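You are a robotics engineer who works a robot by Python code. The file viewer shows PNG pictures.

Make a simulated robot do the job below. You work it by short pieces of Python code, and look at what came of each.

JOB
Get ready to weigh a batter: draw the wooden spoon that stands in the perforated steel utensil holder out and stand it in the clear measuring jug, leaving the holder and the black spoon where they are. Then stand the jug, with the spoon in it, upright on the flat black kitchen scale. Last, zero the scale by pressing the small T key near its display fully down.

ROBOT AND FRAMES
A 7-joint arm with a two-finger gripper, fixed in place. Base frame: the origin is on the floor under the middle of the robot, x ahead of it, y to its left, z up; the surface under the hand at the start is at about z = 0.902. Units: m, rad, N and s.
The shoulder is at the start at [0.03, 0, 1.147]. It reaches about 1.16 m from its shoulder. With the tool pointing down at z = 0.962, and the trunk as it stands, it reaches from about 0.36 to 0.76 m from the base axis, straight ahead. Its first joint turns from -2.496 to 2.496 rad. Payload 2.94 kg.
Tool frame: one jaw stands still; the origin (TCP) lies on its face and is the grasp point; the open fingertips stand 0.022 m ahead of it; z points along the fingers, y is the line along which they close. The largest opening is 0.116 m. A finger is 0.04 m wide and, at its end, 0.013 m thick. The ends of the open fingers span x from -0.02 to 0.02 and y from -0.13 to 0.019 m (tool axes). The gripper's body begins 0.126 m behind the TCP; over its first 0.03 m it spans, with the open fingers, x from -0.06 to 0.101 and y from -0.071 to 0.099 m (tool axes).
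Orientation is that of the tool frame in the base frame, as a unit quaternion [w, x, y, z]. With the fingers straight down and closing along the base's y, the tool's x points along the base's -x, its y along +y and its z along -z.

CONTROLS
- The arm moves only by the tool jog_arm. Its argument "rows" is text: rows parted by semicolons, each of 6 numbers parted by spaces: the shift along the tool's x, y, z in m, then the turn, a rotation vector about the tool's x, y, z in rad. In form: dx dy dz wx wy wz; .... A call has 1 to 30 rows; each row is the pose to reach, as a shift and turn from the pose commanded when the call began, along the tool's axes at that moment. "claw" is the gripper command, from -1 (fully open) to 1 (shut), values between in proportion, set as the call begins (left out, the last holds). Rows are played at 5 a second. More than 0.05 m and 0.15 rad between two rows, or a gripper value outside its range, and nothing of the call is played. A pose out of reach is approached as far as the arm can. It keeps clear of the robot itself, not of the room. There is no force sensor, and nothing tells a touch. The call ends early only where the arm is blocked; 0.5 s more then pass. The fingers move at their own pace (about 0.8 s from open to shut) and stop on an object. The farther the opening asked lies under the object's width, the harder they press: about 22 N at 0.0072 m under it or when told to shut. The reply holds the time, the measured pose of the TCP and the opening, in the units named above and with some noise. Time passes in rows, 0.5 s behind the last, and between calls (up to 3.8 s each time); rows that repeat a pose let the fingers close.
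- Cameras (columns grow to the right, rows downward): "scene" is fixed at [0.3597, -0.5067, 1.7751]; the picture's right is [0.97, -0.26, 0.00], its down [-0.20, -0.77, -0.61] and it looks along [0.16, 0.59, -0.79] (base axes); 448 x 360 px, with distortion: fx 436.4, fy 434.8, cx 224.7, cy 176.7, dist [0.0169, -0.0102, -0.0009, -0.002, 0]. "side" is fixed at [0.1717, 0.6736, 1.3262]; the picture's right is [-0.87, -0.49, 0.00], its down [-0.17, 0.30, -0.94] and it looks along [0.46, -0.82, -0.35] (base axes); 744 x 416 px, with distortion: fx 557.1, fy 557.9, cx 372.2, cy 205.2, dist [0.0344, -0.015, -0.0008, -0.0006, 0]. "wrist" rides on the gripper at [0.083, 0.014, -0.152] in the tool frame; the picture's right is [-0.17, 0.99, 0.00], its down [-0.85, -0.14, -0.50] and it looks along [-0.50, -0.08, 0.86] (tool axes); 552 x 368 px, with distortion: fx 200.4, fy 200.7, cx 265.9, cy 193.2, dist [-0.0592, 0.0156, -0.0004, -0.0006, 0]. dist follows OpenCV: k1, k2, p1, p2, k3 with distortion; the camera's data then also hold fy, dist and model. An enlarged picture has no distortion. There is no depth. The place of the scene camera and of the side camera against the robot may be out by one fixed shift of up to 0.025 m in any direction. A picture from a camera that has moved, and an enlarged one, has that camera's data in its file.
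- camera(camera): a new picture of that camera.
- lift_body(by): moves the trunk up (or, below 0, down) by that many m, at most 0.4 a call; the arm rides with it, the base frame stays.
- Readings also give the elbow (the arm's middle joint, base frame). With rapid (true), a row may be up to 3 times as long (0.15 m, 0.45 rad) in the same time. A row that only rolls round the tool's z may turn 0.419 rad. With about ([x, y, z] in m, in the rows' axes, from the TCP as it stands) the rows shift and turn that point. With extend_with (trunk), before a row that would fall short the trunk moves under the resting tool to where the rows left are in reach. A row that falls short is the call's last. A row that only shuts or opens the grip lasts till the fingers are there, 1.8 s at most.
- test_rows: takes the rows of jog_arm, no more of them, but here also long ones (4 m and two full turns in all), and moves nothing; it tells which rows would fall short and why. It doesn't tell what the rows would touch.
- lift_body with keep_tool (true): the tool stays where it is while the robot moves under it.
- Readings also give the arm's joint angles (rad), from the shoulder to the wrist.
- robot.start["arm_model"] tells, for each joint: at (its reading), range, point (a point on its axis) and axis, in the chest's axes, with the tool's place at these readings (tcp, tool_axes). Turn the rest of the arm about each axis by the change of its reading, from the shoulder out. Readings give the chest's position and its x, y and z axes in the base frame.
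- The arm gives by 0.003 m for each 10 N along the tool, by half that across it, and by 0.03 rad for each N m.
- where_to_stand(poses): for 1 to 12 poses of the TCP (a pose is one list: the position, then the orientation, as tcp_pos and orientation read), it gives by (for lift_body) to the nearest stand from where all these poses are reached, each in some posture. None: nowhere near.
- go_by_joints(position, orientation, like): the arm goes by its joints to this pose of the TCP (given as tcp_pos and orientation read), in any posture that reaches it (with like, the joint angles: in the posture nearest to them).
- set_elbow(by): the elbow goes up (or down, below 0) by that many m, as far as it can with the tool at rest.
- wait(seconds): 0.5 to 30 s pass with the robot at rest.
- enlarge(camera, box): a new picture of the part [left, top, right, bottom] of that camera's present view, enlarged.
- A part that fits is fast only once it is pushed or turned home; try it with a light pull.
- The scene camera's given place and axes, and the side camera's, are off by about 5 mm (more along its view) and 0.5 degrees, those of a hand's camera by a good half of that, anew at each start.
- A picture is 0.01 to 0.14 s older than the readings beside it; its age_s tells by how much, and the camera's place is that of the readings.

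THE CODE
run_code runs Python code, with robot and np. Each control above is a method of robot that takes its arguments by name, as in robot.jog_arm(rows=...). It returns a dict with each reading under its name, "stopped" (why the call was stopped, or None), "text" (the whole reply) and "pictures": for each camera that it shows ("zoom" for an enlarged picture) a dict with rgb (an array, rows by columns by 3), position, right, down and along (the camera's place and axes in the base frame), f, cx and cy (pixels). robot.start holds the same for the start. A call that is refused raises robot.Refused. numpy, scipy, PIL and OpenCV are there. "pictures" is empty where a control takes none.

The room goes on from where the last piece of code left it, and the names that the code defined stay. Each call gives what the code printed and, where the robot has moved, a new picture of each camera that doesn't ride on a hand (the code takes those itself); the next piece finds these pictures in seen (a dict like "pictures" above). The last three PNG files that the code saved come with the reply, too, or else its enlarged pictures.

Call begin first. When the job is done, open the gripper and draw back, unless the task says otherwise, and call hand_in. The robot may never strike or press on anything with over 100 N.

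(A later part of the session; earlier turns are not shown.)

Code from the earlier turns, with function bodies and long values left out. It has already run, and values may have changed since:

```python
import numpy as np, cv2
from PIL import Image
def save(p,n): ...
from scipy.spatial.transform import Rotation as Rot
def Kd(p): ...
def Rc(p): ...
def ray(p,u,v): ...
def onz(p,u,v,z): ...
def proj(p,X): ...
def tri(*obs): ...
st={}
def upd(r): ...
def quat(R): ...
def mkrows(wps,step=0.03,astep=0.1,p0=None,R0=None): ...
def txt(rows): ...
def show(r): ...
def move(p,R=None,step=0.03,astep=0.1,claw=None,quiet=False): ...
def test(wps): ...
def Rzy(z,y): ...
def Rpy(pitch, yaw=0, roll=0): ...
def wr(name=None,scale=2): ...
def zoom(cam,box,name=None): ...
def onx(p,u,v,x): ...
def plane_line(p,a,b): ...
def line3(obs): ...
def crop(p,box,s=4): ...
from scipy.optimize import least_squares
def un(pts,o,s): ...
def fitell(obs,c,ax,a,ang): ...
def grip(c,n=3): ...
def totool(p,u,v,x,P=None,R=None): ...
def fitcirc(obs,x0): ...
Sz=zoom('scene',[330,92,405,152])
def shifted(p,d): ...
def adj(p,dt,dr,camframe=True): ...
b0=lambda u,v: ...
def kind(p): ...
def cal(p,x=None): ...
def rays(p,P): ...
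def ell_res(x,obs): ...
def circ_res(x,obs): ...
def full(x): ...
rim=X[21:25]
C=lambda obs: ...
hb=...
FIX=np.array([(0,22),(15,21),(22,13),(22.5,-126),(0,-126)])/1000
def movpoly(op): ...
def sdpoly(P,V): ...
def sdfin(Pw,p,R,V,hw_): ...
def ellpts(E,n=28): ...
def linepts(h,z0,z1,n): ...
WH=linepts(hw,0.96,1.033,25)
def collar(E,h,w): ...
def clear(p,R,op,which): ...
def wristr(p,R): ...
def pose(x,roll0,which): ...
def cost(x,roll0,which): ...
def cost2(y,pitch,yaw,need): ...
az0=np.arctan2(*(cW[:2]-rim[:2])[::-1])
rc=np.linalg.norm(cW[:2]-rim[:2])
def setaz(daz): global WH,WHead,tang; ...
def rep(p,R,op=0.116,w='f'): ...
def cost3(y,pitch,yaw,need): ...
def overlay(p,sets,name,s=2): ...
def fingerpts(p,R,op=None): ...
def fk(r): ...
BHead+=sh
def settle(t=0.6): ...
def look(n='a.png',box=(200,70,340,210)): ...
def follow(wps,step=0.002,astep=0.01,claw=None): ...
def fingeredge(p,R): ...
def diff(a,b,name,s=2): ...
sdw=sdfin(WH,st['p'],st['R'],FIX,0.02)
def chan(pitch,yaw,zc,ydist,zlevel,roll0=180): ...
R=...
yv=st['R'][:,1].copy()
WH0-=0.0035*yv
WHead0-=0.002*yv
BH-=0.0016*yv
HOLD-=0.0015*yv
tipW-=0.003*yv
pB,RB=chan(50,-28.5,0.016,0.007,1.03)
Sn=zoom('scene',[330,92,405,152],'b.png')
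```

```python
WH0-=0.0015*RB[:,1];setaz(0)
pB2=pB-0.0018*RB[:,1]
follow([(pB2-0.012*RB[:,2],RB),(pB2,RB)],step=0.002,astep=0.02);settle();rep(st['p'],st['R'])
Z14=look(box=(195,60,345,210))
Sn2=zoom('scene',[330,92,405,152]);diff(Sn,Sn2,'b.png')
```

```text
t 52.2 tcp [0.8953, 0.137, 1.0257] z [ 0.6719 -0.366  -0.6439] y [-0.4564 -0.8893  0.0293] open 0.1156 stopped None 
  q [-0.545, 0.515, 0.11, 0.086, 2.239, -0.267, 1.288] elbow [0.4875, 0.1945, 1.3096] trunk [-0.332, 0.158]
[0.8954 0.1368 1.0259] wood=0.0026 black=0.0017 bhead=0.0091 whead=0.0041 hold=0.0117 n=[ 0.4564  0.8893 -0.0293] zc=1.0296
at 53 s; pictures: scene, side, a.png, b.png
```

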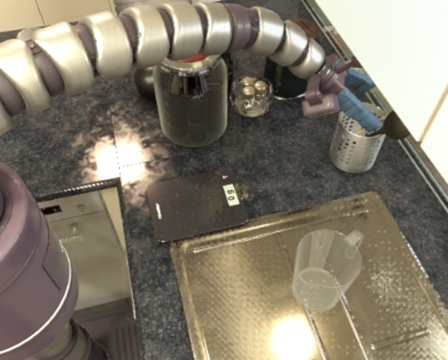

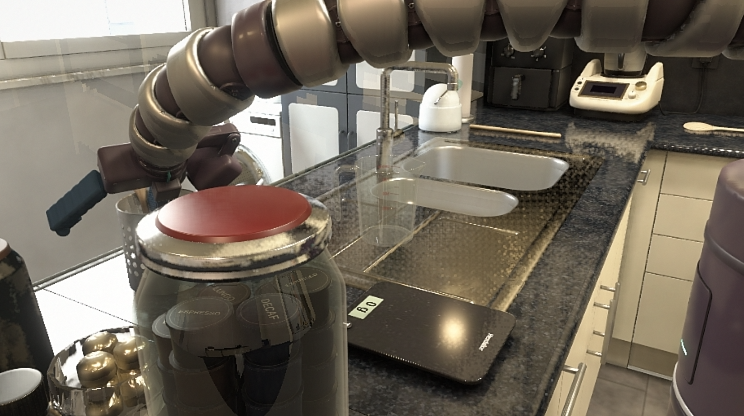

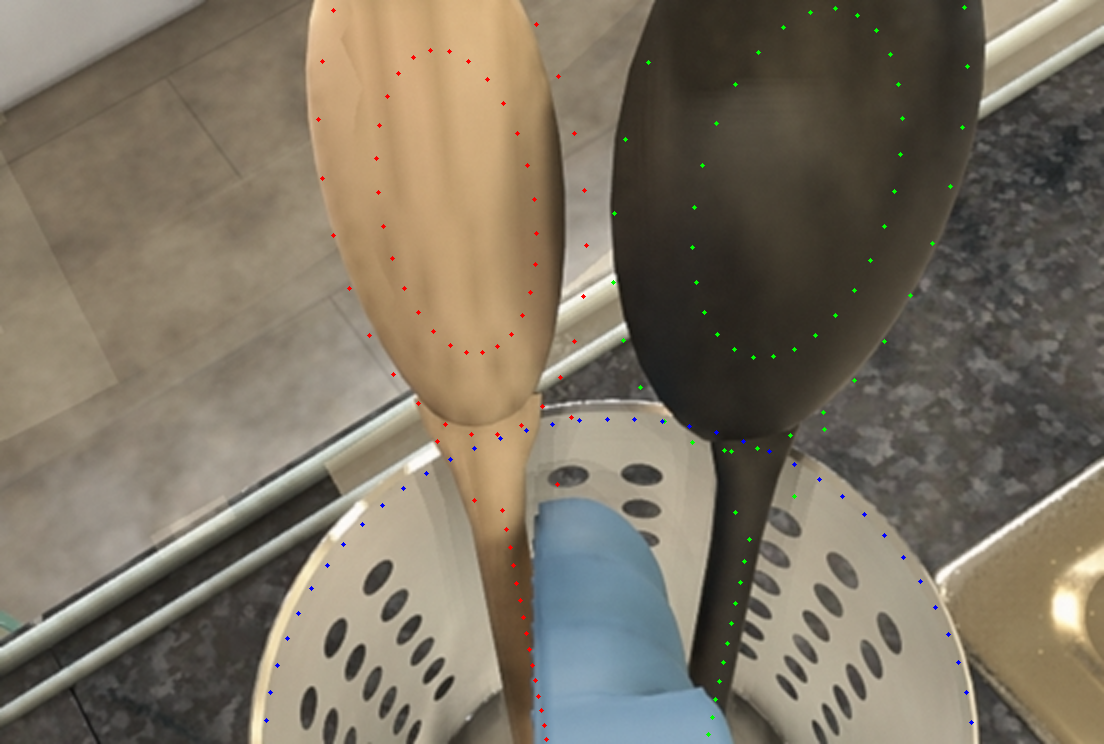

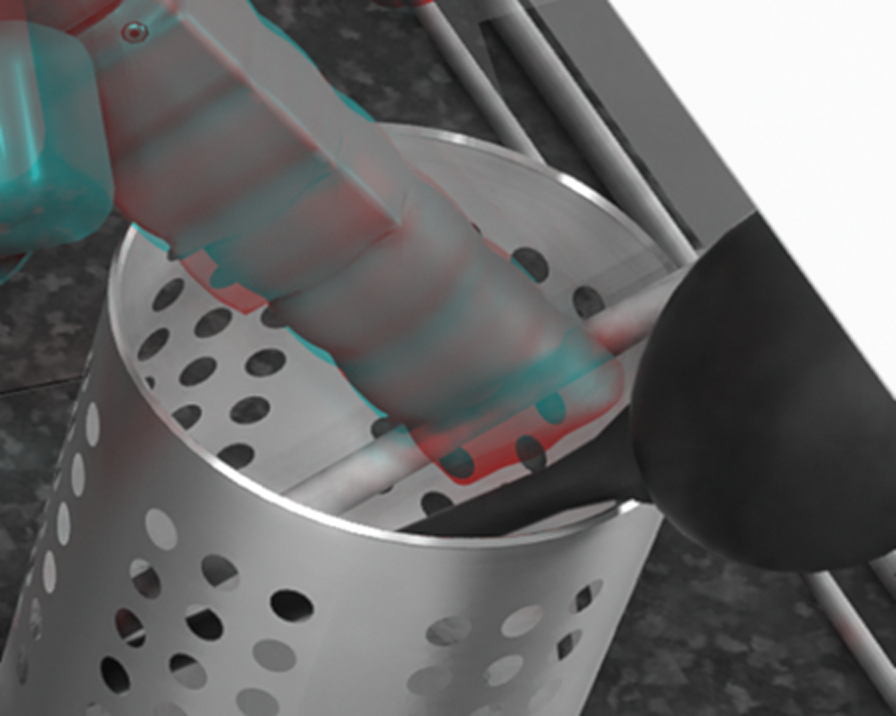

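```python
pC=pB2+[0.003,0.011,-0.001]
follow([(pB2+[0.002,0.003,0],RB),(pC,Rpy(50,-26,179))],step=0.0012,astep=0.01);settle()
setaz(12);rep(st['p'],st['R'])
Z15=look(box=(175,45,355,210))
Sn3=zoom('scene',[330,92,405,152]);diff(Sn2,Sn3,'b.png')
```

```text
t 56.1 tcp [0.9005, 0.1479, 1.0228] z [ 0.6858 -0.3382 -0.6444] y [-0.4359 -0.8999  0.0084] open 0.1156 stopped None 
  q [-0.532, 0.518, 0.101, 0.084, 2.251, -0.258, 1.283] elbow [0.4845, 0.1958, 1.3094] trunk [-0.332, 0.158]
[0.9005 0.1483 1.0228] wood=-0.0038 black=0.0136 bhead=0.022 whead=0.0068 hold=0.0088 n=[ 0.4359  0.8999 -0.0084] zc=0.9999
at 57 s; pictures: scene, side, a.png, b.png
```

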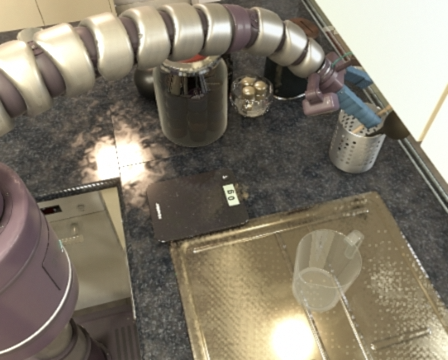

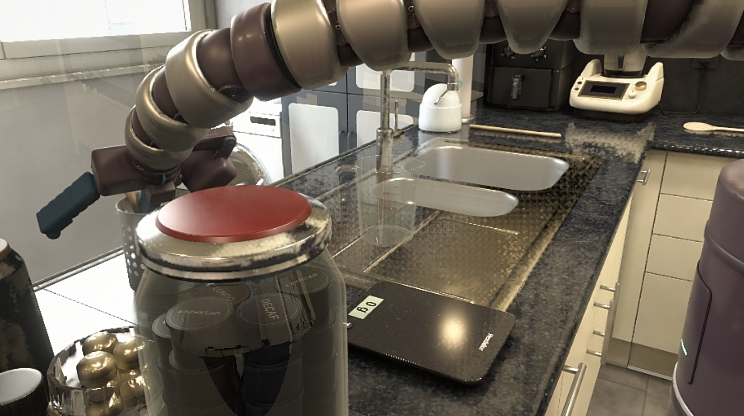

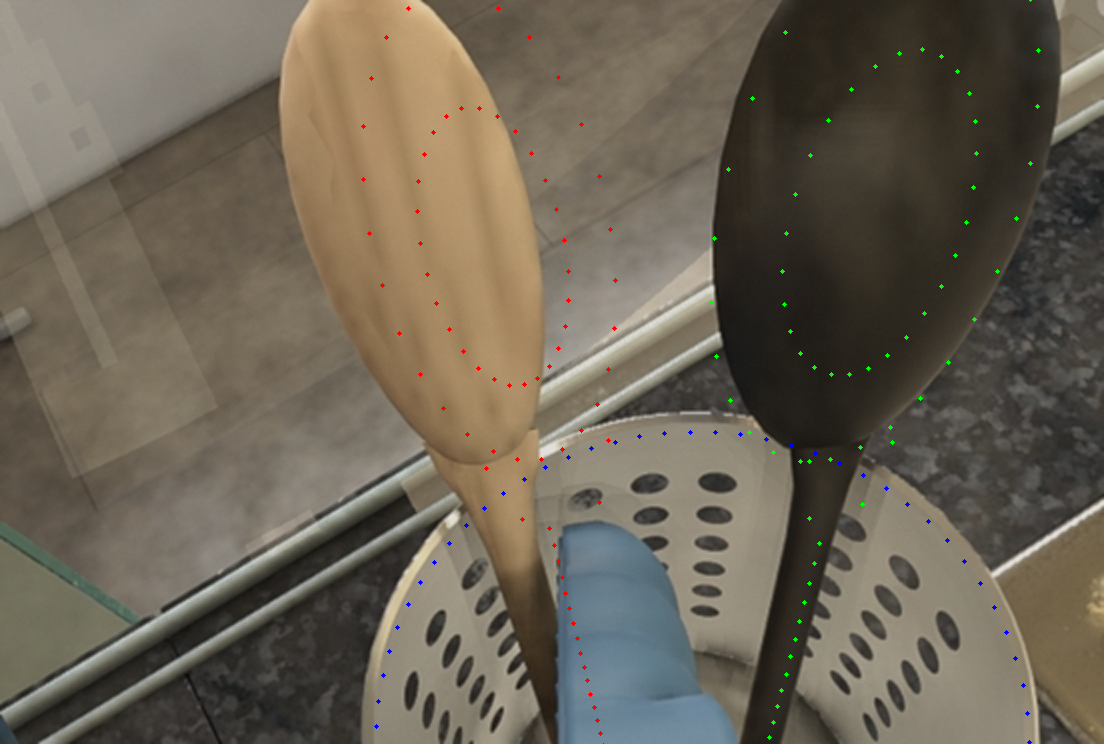

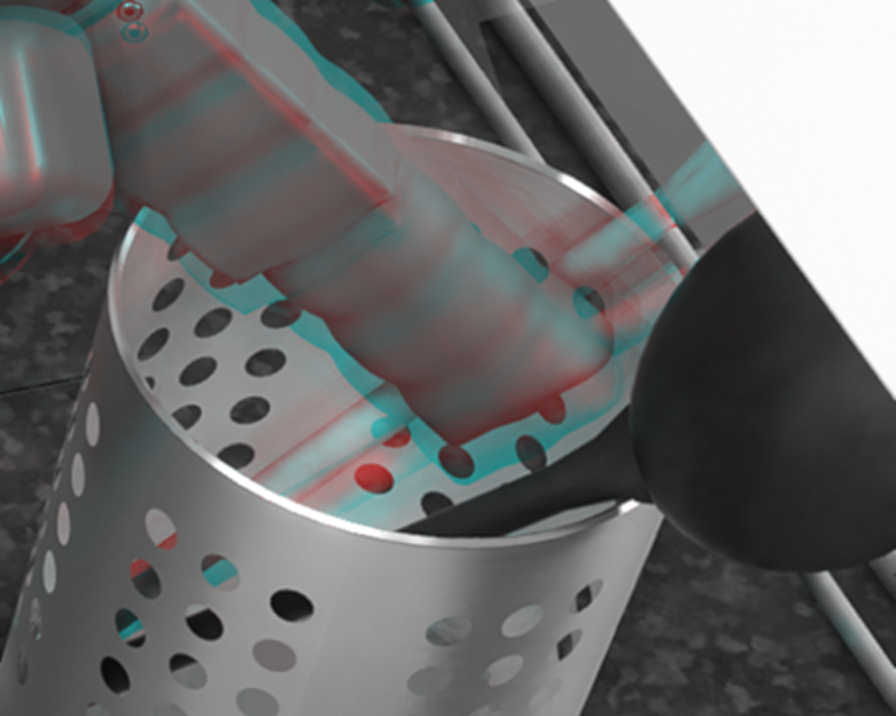

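```python
pD=np.array([0.9000,0.1555,1.0245]);RD=Rpy(49,-21,180);setaz(34);rep(pD,RD)
follow([(pD,RD)],step=0.0008,astep=0.008);settle();rep(st['p'],st['R'])
Z16=look(box=(170,30,380,210))
Sn4=zoom('scene',[330,92,405,152]);diff(Sz,Sn4,'b.png')
```

```text
[0.9    0.1555 1.0245] wood=0.0004 black=0.0197 bhead=0.0278 whead=0.0064 hold=0.0082 n=[ 0.2076  0.9627 -0.1735] zc=0.9992
t 59.8 tcp [0.8998, 0.1557, 1.0274] z [ 0.711  -0.2645 -0.6515] y [-0.3514 -0.9362 -0.0035] open 0.1156 stopped None 
  q [-0.534, 0.492, 0.117, 0.122, 2.206, -0.213, 1.283] elbow [0.4849, 0.1867, 1.3252] trunk [-0.332, 0.158]
[0.9008 0.1554 1.0244] wood=0.0004 black=0.02 bhead=0.0277 whead=0.0059 hold=0.0074 n=[ 0.1409  0.9592 -0.243 ] zc=0.9992
at 61 s; pictures: scene, side, a.png, b.png
```

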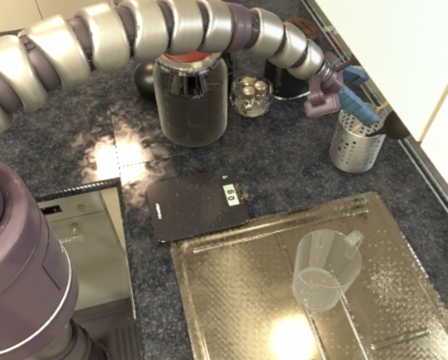

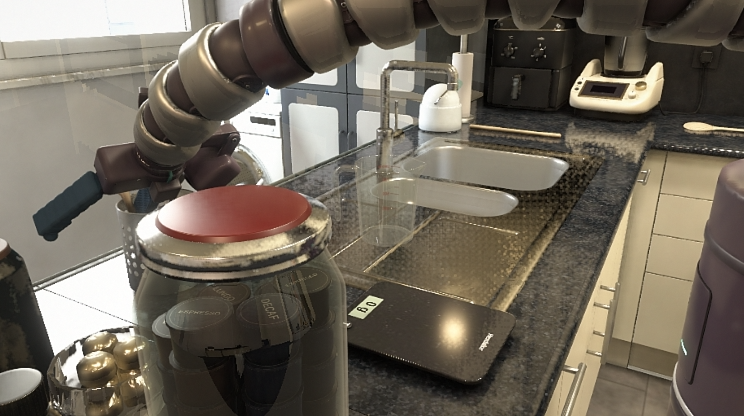

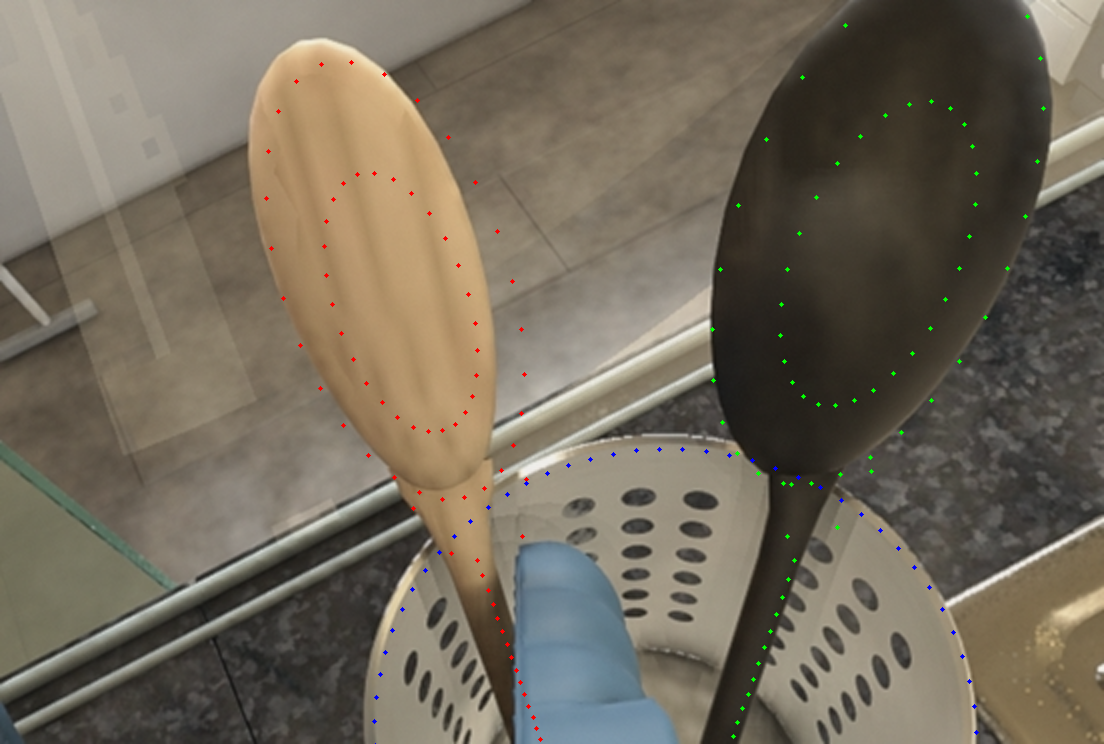

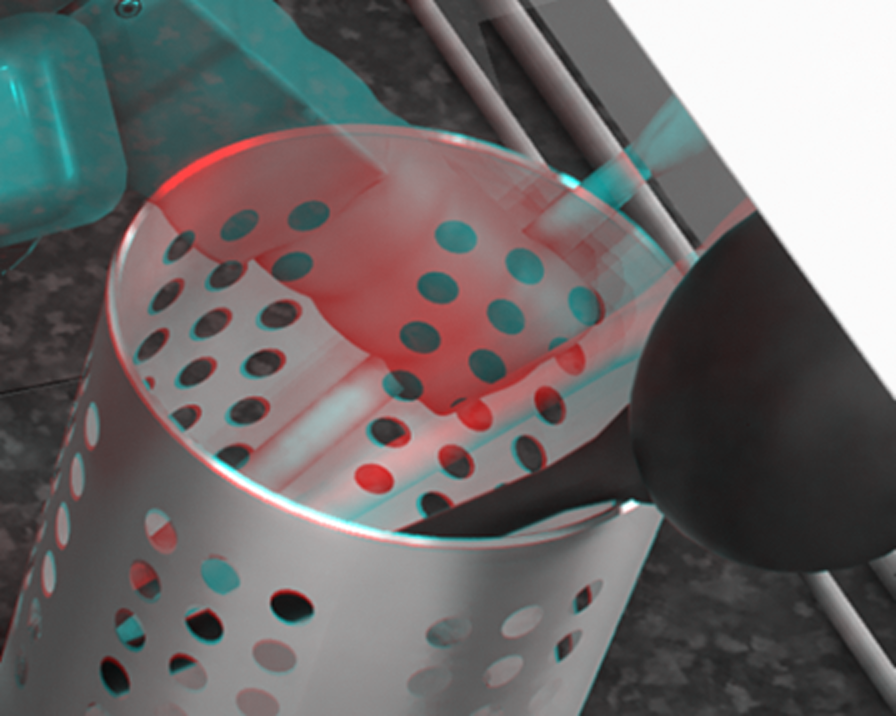

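```python
follow([(st['p']+0.006*RD[:,1],RD)],step=0.001);settle(1.0)
Z17=look(box=(170,30,380,210))
```

```text
t 62.7 tcp [0.8974, 0.1501, 1.0241] z [ 0.709  -0.2669 -0.6527] y [-0.354  -0.9352 -0.0022] open 0.1156 stopped None 
  q [-0.545, 0.487, 0.129, 0.133, 2.182, -0.206, 1.299] elbow [0.4848, 0.1849, 1.3299] trunk [-0.332, 0.158]
at 64 s; pictures: scene, side, a.png
```

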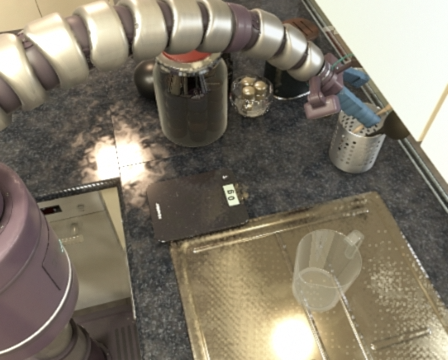

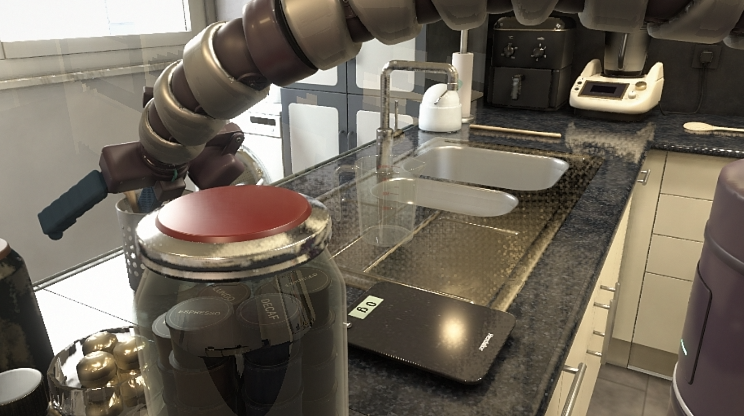

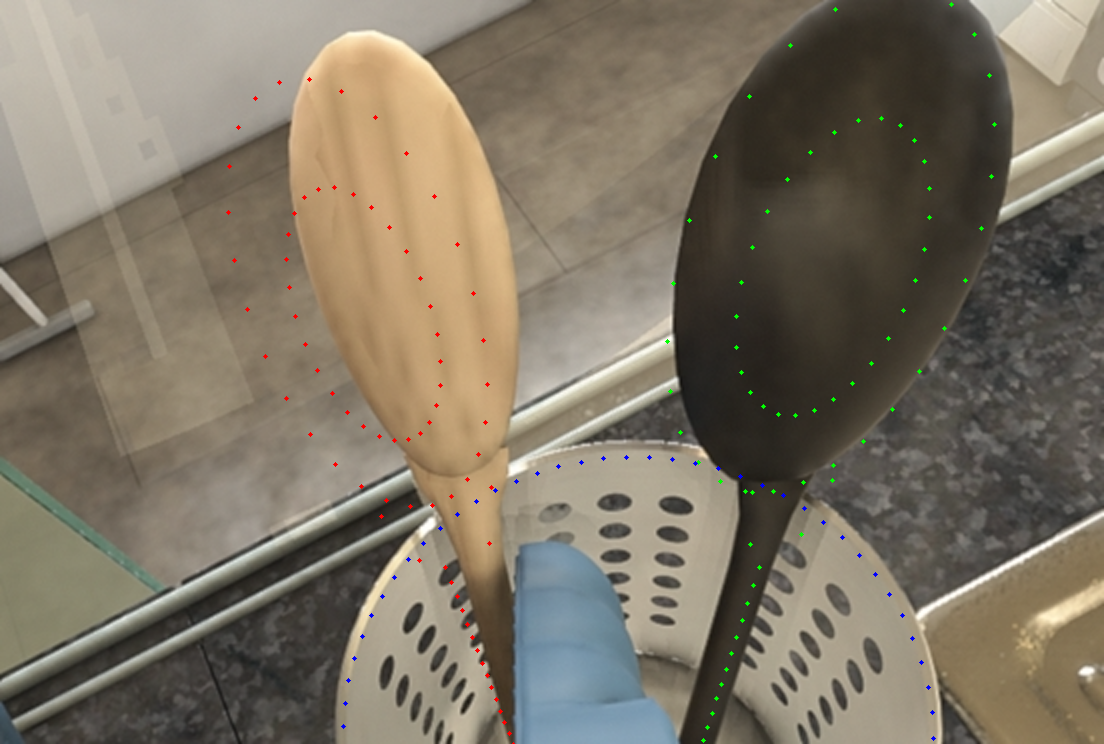

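```python
def spoon(daz):
    a=az0+np.radians(daz);c=np.r_[rim[:2]+rc*np.array([np.cos(a),np.sin(a)]),1.035];d=(c-tipW)/np.linalg.norm(c-tipW)
    t=np.array([-np.sin(a),np.cos(a),0]);w=t-d*(t@d);w/=np.linalg.norm(w)
    Ls=np.linspace(0.08,0.243,80)
    half=np.where(Ls<0.1725,np.clip((Ls-0.15)/0.0225,0,1)**1.5*0.009,0.0205*np.sqrt(np.clip(1-((Ls-0.206)/0.037)**2,0,1))-0.002)
    rad=np.interp(Ls,[0.15,0.1725],[0.005,0.002])
    ax=tipW+Ls[:,None]*d
    return d,w,np.vstack([ax-half[:,None]*w,ax+half[:,None]*w]),np.r_[rad,rad]
def station(daz,L,zc,pitch,yaw):
    d,w,P,rad=spoon(daz);z=Rpy(pitch,yaw)[:,2];R=Rzy(z,np.cross(z,d))
    X=tipW+L*d;lo,hi=-0.0,0.04
    for _ in range(20):
        m=(lo+hi)/2;p=X-R@np.array([0,-m,zc])
        if (sdfin(P,p,R,FIX,0.02)-rad).min()<0: lo=m
        else: hi=m
    i=(sdfin(P,p,R,FIX,0.02)-rad).argmin()
    return p,R,(P[i]-p)@R
d,w,P,rad=spoon(27);print('now',(sdfin(P,st['p'],st['R'],FIX,0.02)-rad).min(),(st['p']+0.015*st['R'][:,2]-tipW)@d)
d,w,P,rad=spoon(36);print('then',(sdfin(P,pD,RD,FIX,0.02)-rad).min(),d,w)
plan=[]
for L,zc,pitch,yaw in ((0.128,0.014,50,-16),(0.135,0.013,51,-12),(0.145,0.013,52,-10),(0.155,0.013,52,-8),(0.165,0.012,53,-8),(0.175,0.011,54,-7),(0.185,0.008,55,-6),(0.195,0.004,56,-6),(0.205,-0.002,57,-6)):
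    p,R,cp=station(36,L,zc,pitch,yaw);c=clear(p,R,0.116,'f');plan.append((p,R))
    print(L,p,'contact',cp,{k:round(float(c[k]),4) for k in('black','bhead','hold')},round(wristr(p,R),3))
test(plan)
```

```text
now 0.0011870599648356808 0.12753681159808028
then -0.0004900050045878526 [ 0.5571 -0.0833  0.8263] [-0.24    0.9364  0.2562]
0.128 [0.8974 0.1575 1.0255] contact [-0.0005 -0.005   0.0141] {'black': 0.0197, 'bhead': 0.0296, 'hold': 0.0087} 0.735
0.135 [0.9019 0.1559 1.0303] contact [ 0.0213 -0.0039  0.0119] {'black': 0.0219, 'bhead': 0.0257, 'hold': 0.0048} 0.729
0.145 [0.9071 0.1527 1.0383] contact [ 0.0197 -0.0031  0.0139] {'black': 0.0234, 'bhead': 0.02, 'hold': 0.0027} 0.728
0.155 [0.9123 0.1485 1.0465] contact [ 0.0201 -0.002   0.0158] {'black': 0.0242, 'bhead': 0.015, 'hold': 0.0039} 0.729
0.165 [0.9178 0.1425 1.0539] contact [ 0.0205 -0.0019  0.0177] {'black': 0.0229, 'bhead': 0.0087, 'hold': 0.0042} 0.73
0.175 [0.9239 0.139  1.0613] contact [ 0.0208 -0.0018  0.0181] {'black': 0.0257, 'bhead': 0.006, 'hold': 0.0035} 0.732
0.185 [0.9319 0.1367 1.0675] contact [ 0.0189 -0.002   0.0156] {'black': 0.032, 'bhead': 0.0046, 'hold': 0.0025} 0.735
0.195 [0.9407 0.1355 1.0734] contact [ 0.0108 -0.002   0.0119] {'black': 0.0401, 'bhead': 0.0046, 'hold': 0.0123} 0.741
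0.205 [0.9512 0.1342 1.0784] contact [ 0.0007 -0.002   0.0058] {'black': 0.0488, 'bhead': 0.0048, 'hold': 0.0226} 0.749
every row is in reach
at 64 s; pictures: scene, side
```

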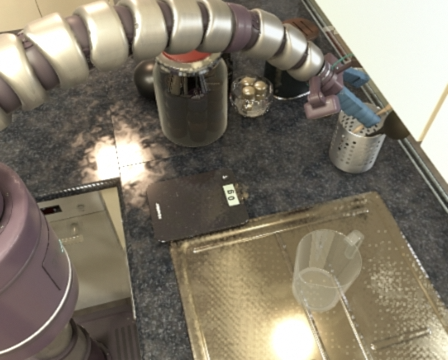

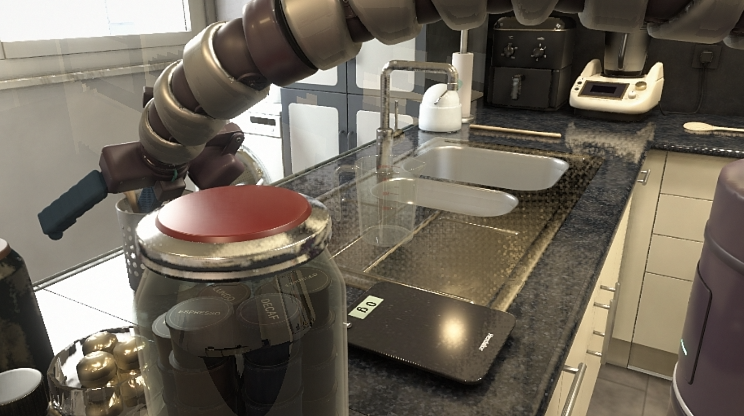

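```python
plan=[]
for L,zc,pitch,yaw in ((0.128,0.014,50,-19),(0.136,0.014,51,-19),(0.145,0.014,52,-18),(0.155,0.014,50,-16),(0.165,0.013,47,-13),(0.175,0.012,46,-10),(0.185,0.010,48,-8),(0.195,0.004,52,-7),(0.205,-0.002,56,-6)):
    p,R,cp=station(38,L,zc,pitch,yaw);c=clear(p,R,0.116,'f');plan.append((p,R))
    print(L,p,'contact',cp,{k:round(float(c[k]),4) for k in('black','bhead','hold')},round(wristr(p,R),3))
test(plan)
```

```text
0.128 [0.8971 0.1593 1.026 ] contact [-0.0026 -0.005   0.0143] {'black': 0.0207, 'bhead': 0.031, 'hold': 0.0089} 0.742
0.136 [0.9013 0.1585 1.0324] contact [ 0.0203 -0.0041  0.0129] {'black': 0.0235, 'bhead': 0.0277, 'hold': 0.005} 0.743
0.145 [0.9058 0.1562 1.0398] contact [ 0.0198 -0.0031  0.0153] {'black': 0.0254, 'bhead': 0.0232, 'hold': 0.0048} 0.742
0.155 [0.9111 0.1524 1.0485] contact [ 0.0204 -0.002   0.017 ] {'black': 0.0267, 'bhead': 0.0188, 'hold': 0.006} 0.747
0.165 [0.9171 0.146  1.0567] contact [ 0.0212 -0.0016  0.0177] {'black': 0.026, 'bhead': 0.0126, 'hold': 0.0069} 0.754
0.175 [0.9234 0.1419 1.0641] contact [ 0.0197 -0.002   0.0173] {'black': 0.0285, 'bhead': 0.0092, 'hold': 0.0074} 0.758
0.185 [0.9303 0.1394 1.0706] contact [ 0.0198 -0.002   0.0161] {'black': 0.0345, 'bhead': 0.0074, 'hold': 0.0063} 0.755
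0.195 [0.9402 0.1378 1.0745] contact [ 0.0114 -0.002   0.0118] {'black': 0.0422, 'bhead': 0.007, 'hold': 0.0114} 0.752
0.205 [0.9508 0.1364 1.079 ] contact [ 0.0009 -0.002   0.0063] {'black': 0.0502, 'bhead': 0.007, 'hold': 0.0226} 0.751
every row is in reach
at 64 s; pictures: scene, side
```

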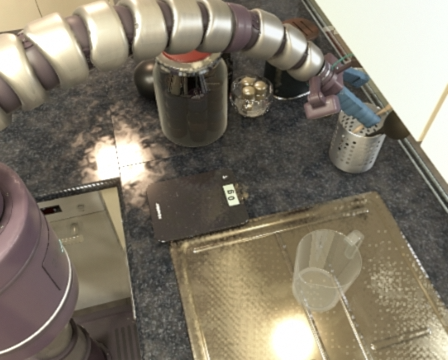

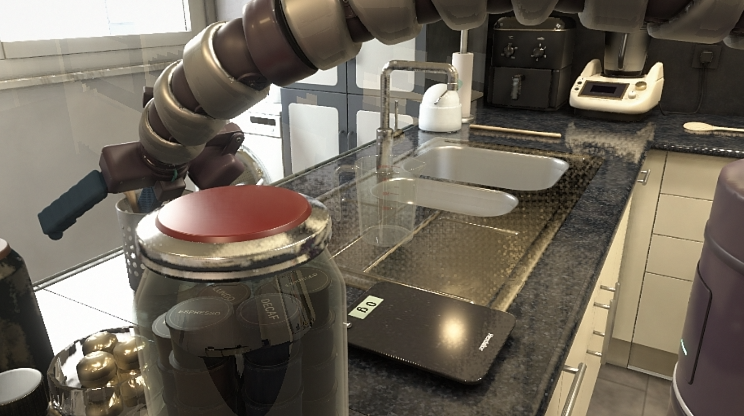

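```python
plan=[(p+(0.0015*R[:,2] if 2<=i<=6 else 0),R) for i,(p,R) in enumerate(plan)]
follow(plan[:1],step=0.001,astep=0.01)
follow(plan[1:4],step=0.002,astep=0.01);settle()
def look2(daz,box=(170,40,380,215),n='a.png'):
    Z=zoom('wrist',box);d,w,P,rad=spoon(daz)
    overlay(Z,[(P[::2],(255,0,0)),(BH,(0,255,0)),(BHead,(0,255,0)),(HOLD[:72],(0,0,255))],n);return Z
Z18=look2(38)
Sn4=zoom('scene',[330,92,405,152]);diff(Sz,Sn4,'b.png')
```

```text
t 67.2 tcp [0.8966, 0.1602, 1.0263] z [ 0.7186 -0.255  -0.647 ] y [-0.2589 -0.9616  0.0914] open 0.1156 stopped None 
  q [-0.504, 0.483, 0.094, 0.14, 2.157, -0.206, 1.213] elbow [0.4811, 0.1863, 1.3302] trunk [-0.332, 0.158]
t 70.7 tcp [0.9128, 0.1509, 1.0478] z [ 0.7393 -0.2061 -0.6411] y [-0.2158 -0.9743  0.0644] open 0.1156 stopped None 
  q [-0.44, 0.469, 0.077, 0.145, 2.201, -0.185, 1.143] elbow [0.4886, 0.1691, 1.3476] trunk [-0.332, 0.158]
at 72 s; pictures: scene, side, a.png, b.png
```

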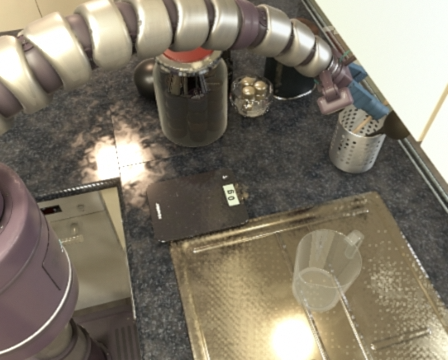

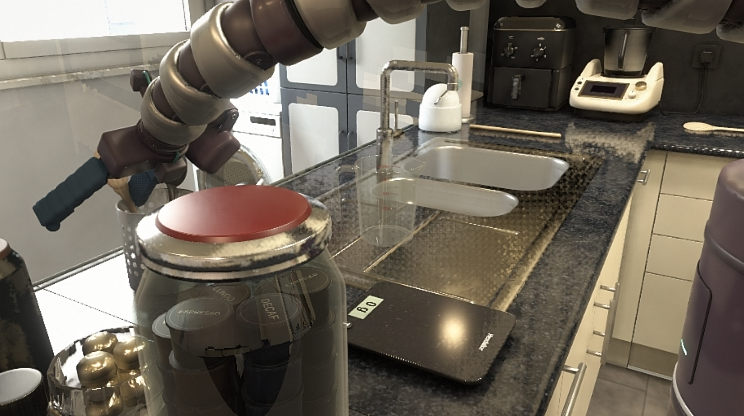

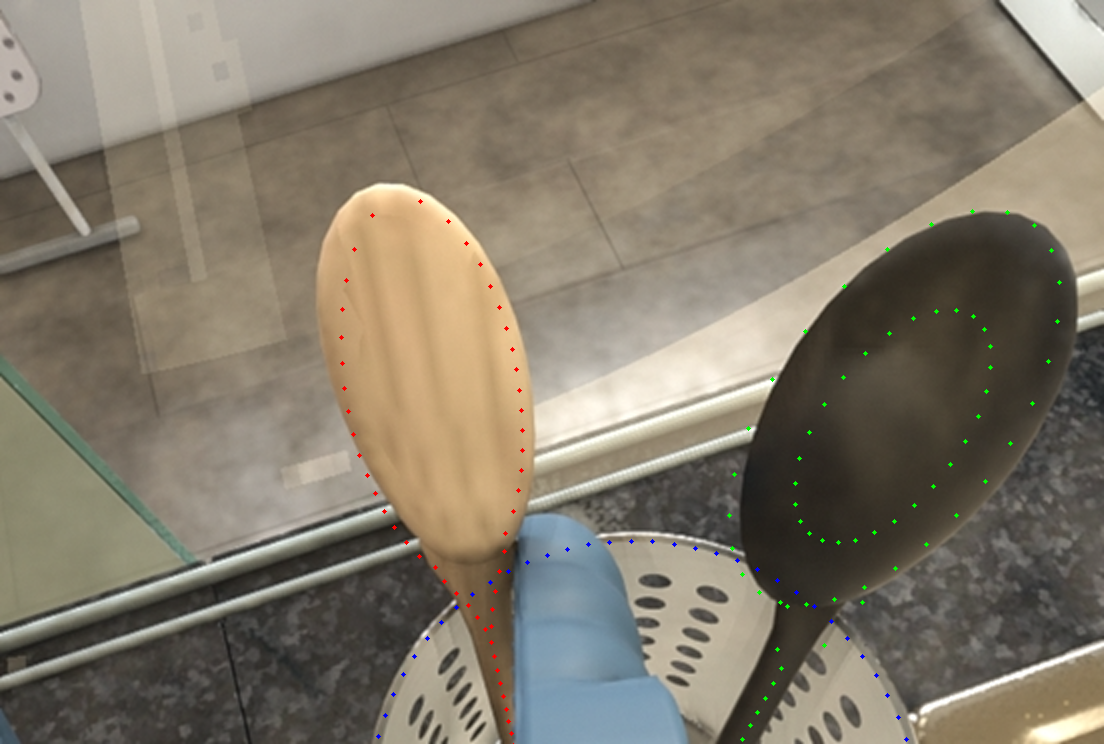

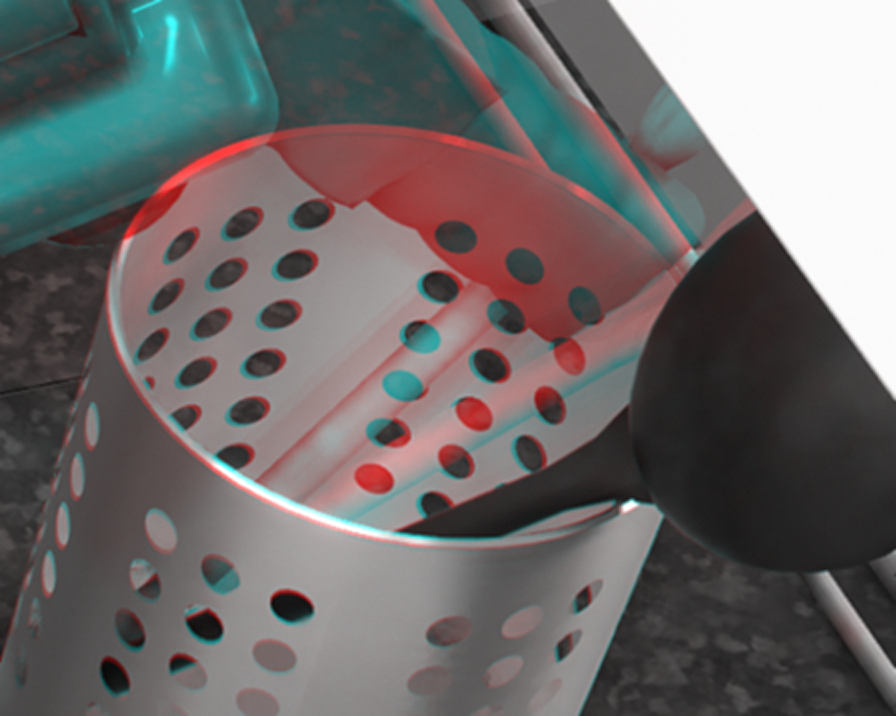

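```python
follow(plan[4:7],step=0.0018,astep=0.01);settle()
Z19=look2(38,box=(170,70,380,230))
Sn4=zoom('scene',[330,92,405,152]);diff(Sz,Sn4,'b.png')
```

```text
t 76.1 tcp [0.933, 0.1389, 1.0701] z [ 0.7394 -0.1032 -0.6653] y [-0.1394 -0.9902 -0.0013] open 0.1156 stopped None 
  q [-0.276, 0.463, 0.012, 0.133, 2.508, -0.169, 0.836] elbow [0.504, 0.1229, 1.3626] trunk [-0.332, 0.158]
at 77 s; pictures: scene, side, a.png, b.png
```

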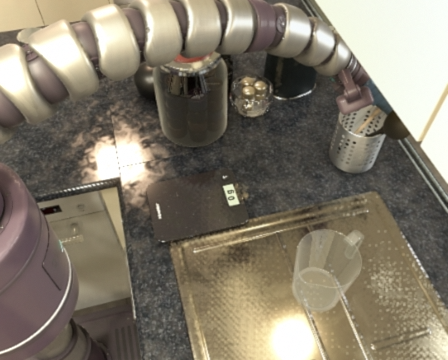

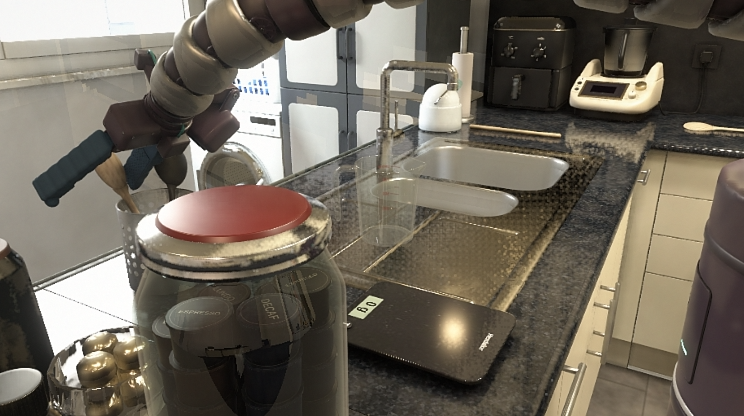

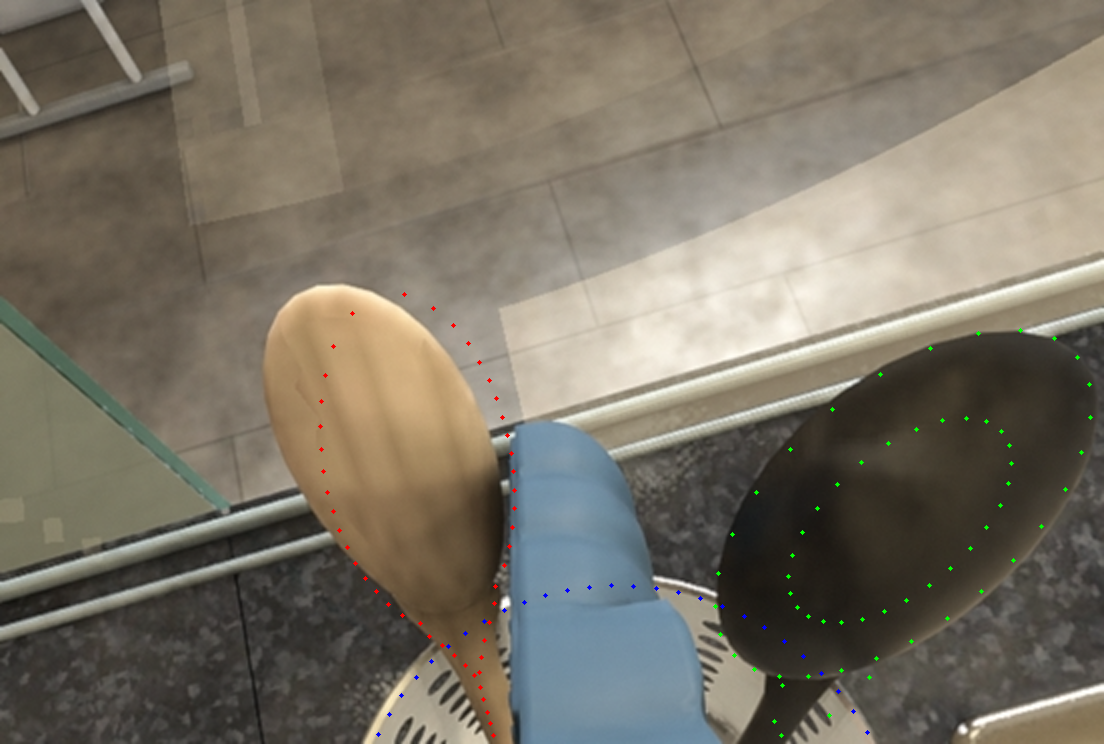

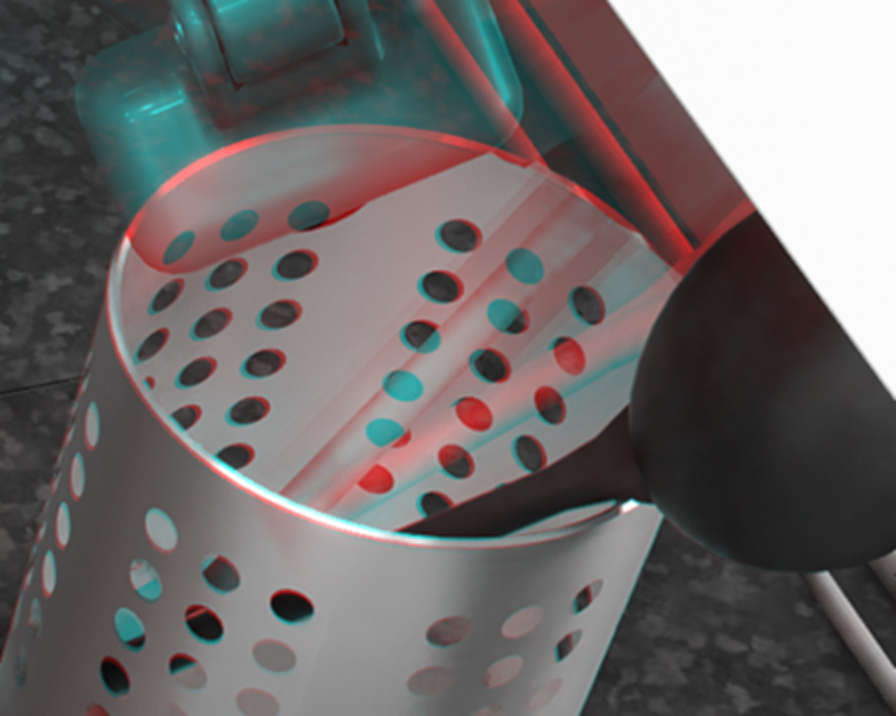

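```python
Dz=zoom('side',[70,125,200,220],'a.png')
Z20=zoom('wrist',[200,115,310,235]);Image.fromarray(Z20['rgb']).resize((1104,744),Image.BICUBIC).save('b.png')
Image.fromarray(Sn4['rgb']).resize((896,716),Image.BICUBIC).save('c.png')
```

```text
at 77 s; pictures: a.png, b.png, c.png
```

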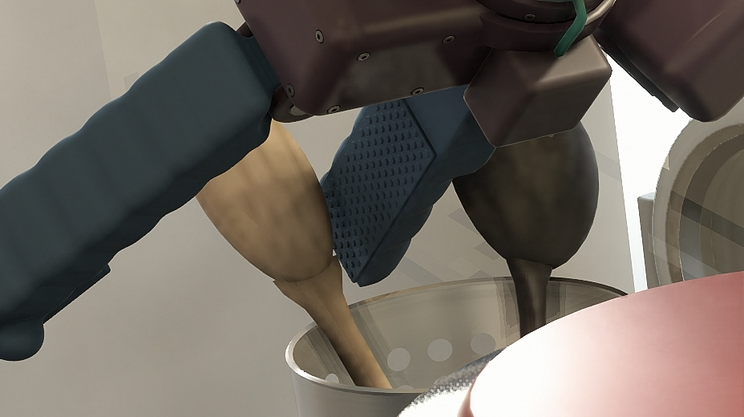

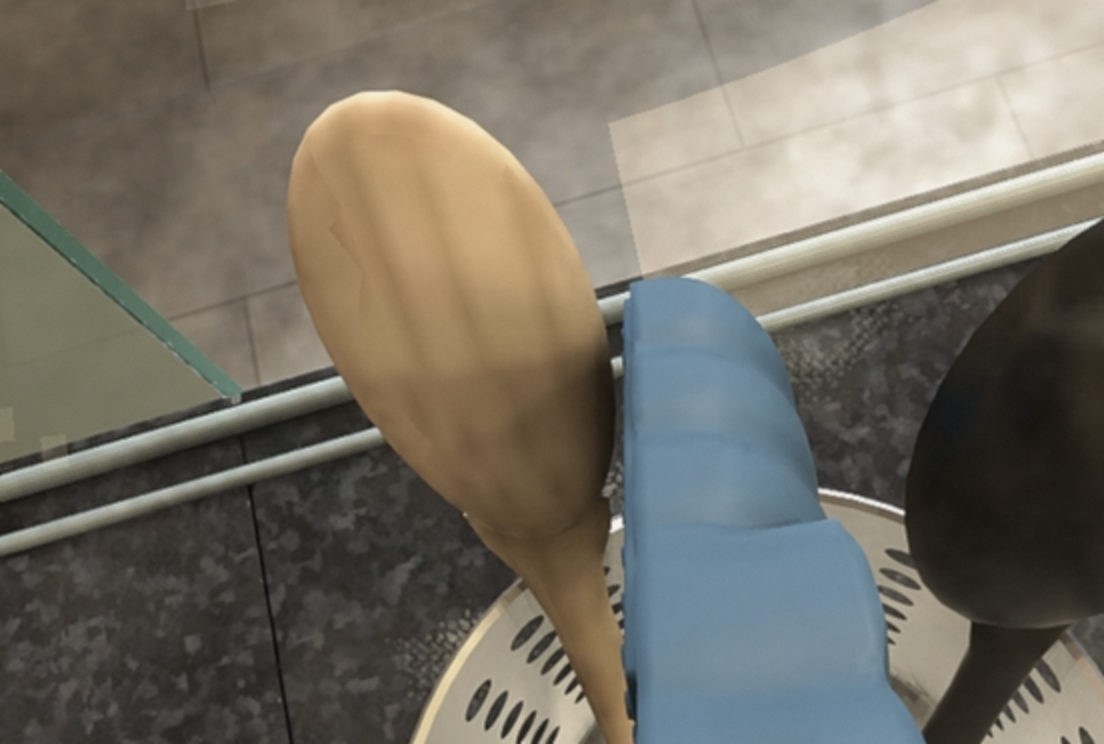

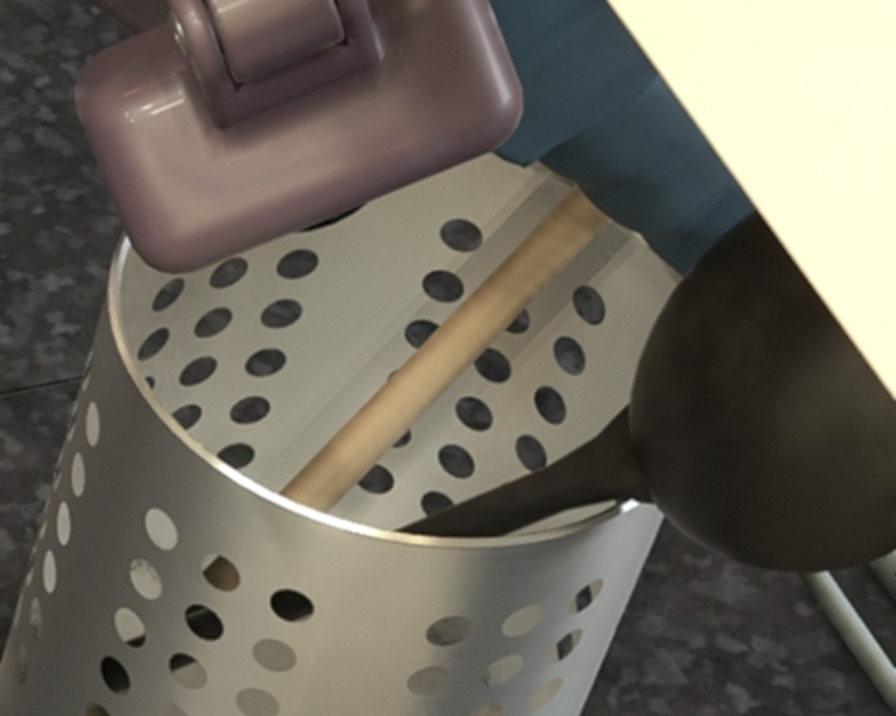

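```python
obsH=[(Z20,un([(385,90),(330,103),(296,155),(288,220),(305,300),(345,380),(400,460),(465,515),(540,541),(598,500),(615,420),(606,335),(570,235),(515,155),(450,108)],(0,0),2)),
(Dz,[(196,198),(215,226),(243,257),(270,276),(300,281),(325,268),(333,240),(328,208),(313,170),(295,142),(273,120)])]
def fithead(obs,c,ax,n):
    R0=Rzy(ax,n)
    f=least_squares(lambda x:ell_res(np.r_[x,0.0205,0.003,0.0367],C(obs)),np.r_[c,Rot.from_matrix(R0).as_rotvec()],x_scale=[.01]*3+[.3]*3)
    R=Rot.from_rotvec(f.x[3:6]).as_matrix();print('c',f.x[:3],'w',R[:,0],'n',R[:,1],'ax',R[:,2],'rms',np.std(f.fun).round(5));return f.x[:3],R
for n in ([-0.8,0,0.6],[-0.7,-0.4,0.55],[-0.7,0.4,0.55]): hc,hR=fithead(obsH,[0.953,0.16,1.075],[0.58,0.05,0.8],n)
h2=line3(C([(Z20,*un([(565,580),(622,735)],(0,0),2)),(Dz,(328,310),(372,382)),(Sn4,*un([(315,490),(560,240)],(0,0),2))]));print(h2)
for z in (1.075,1.035,0.911):
    X=h2[0]+h2[1]*(z-h2[0][2])/h2[1][2];print(X,np.linalg.norm(X[:2]-rim[:2]))
print(linepts(hb,0.911,0.96,4))
print('head in tool',(hc-st['p'])@st['R'],hR.T@st['R'])
```

```text
c [0.9537 0.1594 1.0835] w [ 0.1987  0.9645 -0.1738] n [-0.8103  0.2614  0.5245] ax [0.5514 0.0366 0.8335] rms 0.00095
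c [0.9537 0.1594 1.0835] w [ 0.1987  0.9645 -0.1738] n [-0.8103  0.2614  0.5245] ax [0.5514 0.0366 0.8335] rms 0.00095
c [0.9537 0.1594 1.0835] w [ 0.1987  0.9645 -0.1738] n [-0.8103  0.2614  0.5245] ax [0.5514 0.0366 0.8335] rms 0.00095
(array([0.9344, 0.1575, 1.0501]), array([0.5623, 0.0197, 0.8267]), array([-0.0011,  0.0006, -0.0008]), array([ 0.023 , -0.0121,  0.0162]))
[0.9514 0.1581 1.075 ] 0.07501075486767192
[0.9242 0.1571 1.035 ] 0.048802796426886653
[0.8398 0.1542 0.911 ] 0.04176964033737107
[[0.8309 0.1581 0.911 ]
 [0.8393 0.1493 0.9273]
 [0.8476 0.1405 0.9437]
 [0.8559 0.1318 0.96  ]]
head in tool [ 0.0218 -0.023   0.0043] [[-0.0892 -0.9826  0.163 ]
 [-0.1666 -0.1466 -0.9751]
 [ 0.982  -0.1141 -0.1506]]
at 77 s; pictures: none, as the robot has not moved
```

```python
ax=hR[:,2]*0.5+h2[1]*0.5;ax/=np.linalg.norm(ax)
z=Rpy(56,-7)[:,2];RG=Rzy(z,np.cross(z,ax));pG=hc-RG@np.array([0.002,-0.0225,-0.007])
print(pG,RG,wristr(pG,RG),hR.T@RG);print({k:round(float(v),4) for k,v in clear(pG,RG,0.065,'f').items() if k in('bhead','hold','black')})
test([(pG,RG)])
follow([(pG,RG)],step=0.002,astep=0.012);settle()
grip(1-2*0.065/0.116,4)
Z21=zoom('wrist',[190,115,330,235]);Image.fromarray(Z21['rgb']).resize((1104,744),Image.BICUBIC).save('b.png')
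Dz=zoom('side',[70,120,200,215],'a.png')
```

```text
[0.9568 0.1362 1.0797] [[ 0.5641 -0.0681  0.8229]
 [ 0.0272 -0.9945 -0.101 ]
 [ 0.8252  0.0794 -0.5592]] 0.7581030866162949 [[-0.005  -0.9866  0.1632]
 [-0.0171 -0.1631 -0.9865]
 [ 0.9998 -0.0077 -0.0161]]
{'black': 0.0555, 'bhead': 0.0062, 'hold': 0.0267}
every row is in reach
t 80.8 tcp [0.9572, 0.134, 1.0795] z [ 0.8219 -0.0968 -0.5614] y [-0.065  -0.995   0.0763] open 0.1156 stopped None 
  q [-0.38, 0.473, 0.093, 0.136, 2.215, -0.115, 0.963] elbow [0.5036, 0.1268, 1.345] trunk [-0.332, 0.158]
opening 0.065 None
at 83 s; pictures: scene, side, b.png, a.png
```

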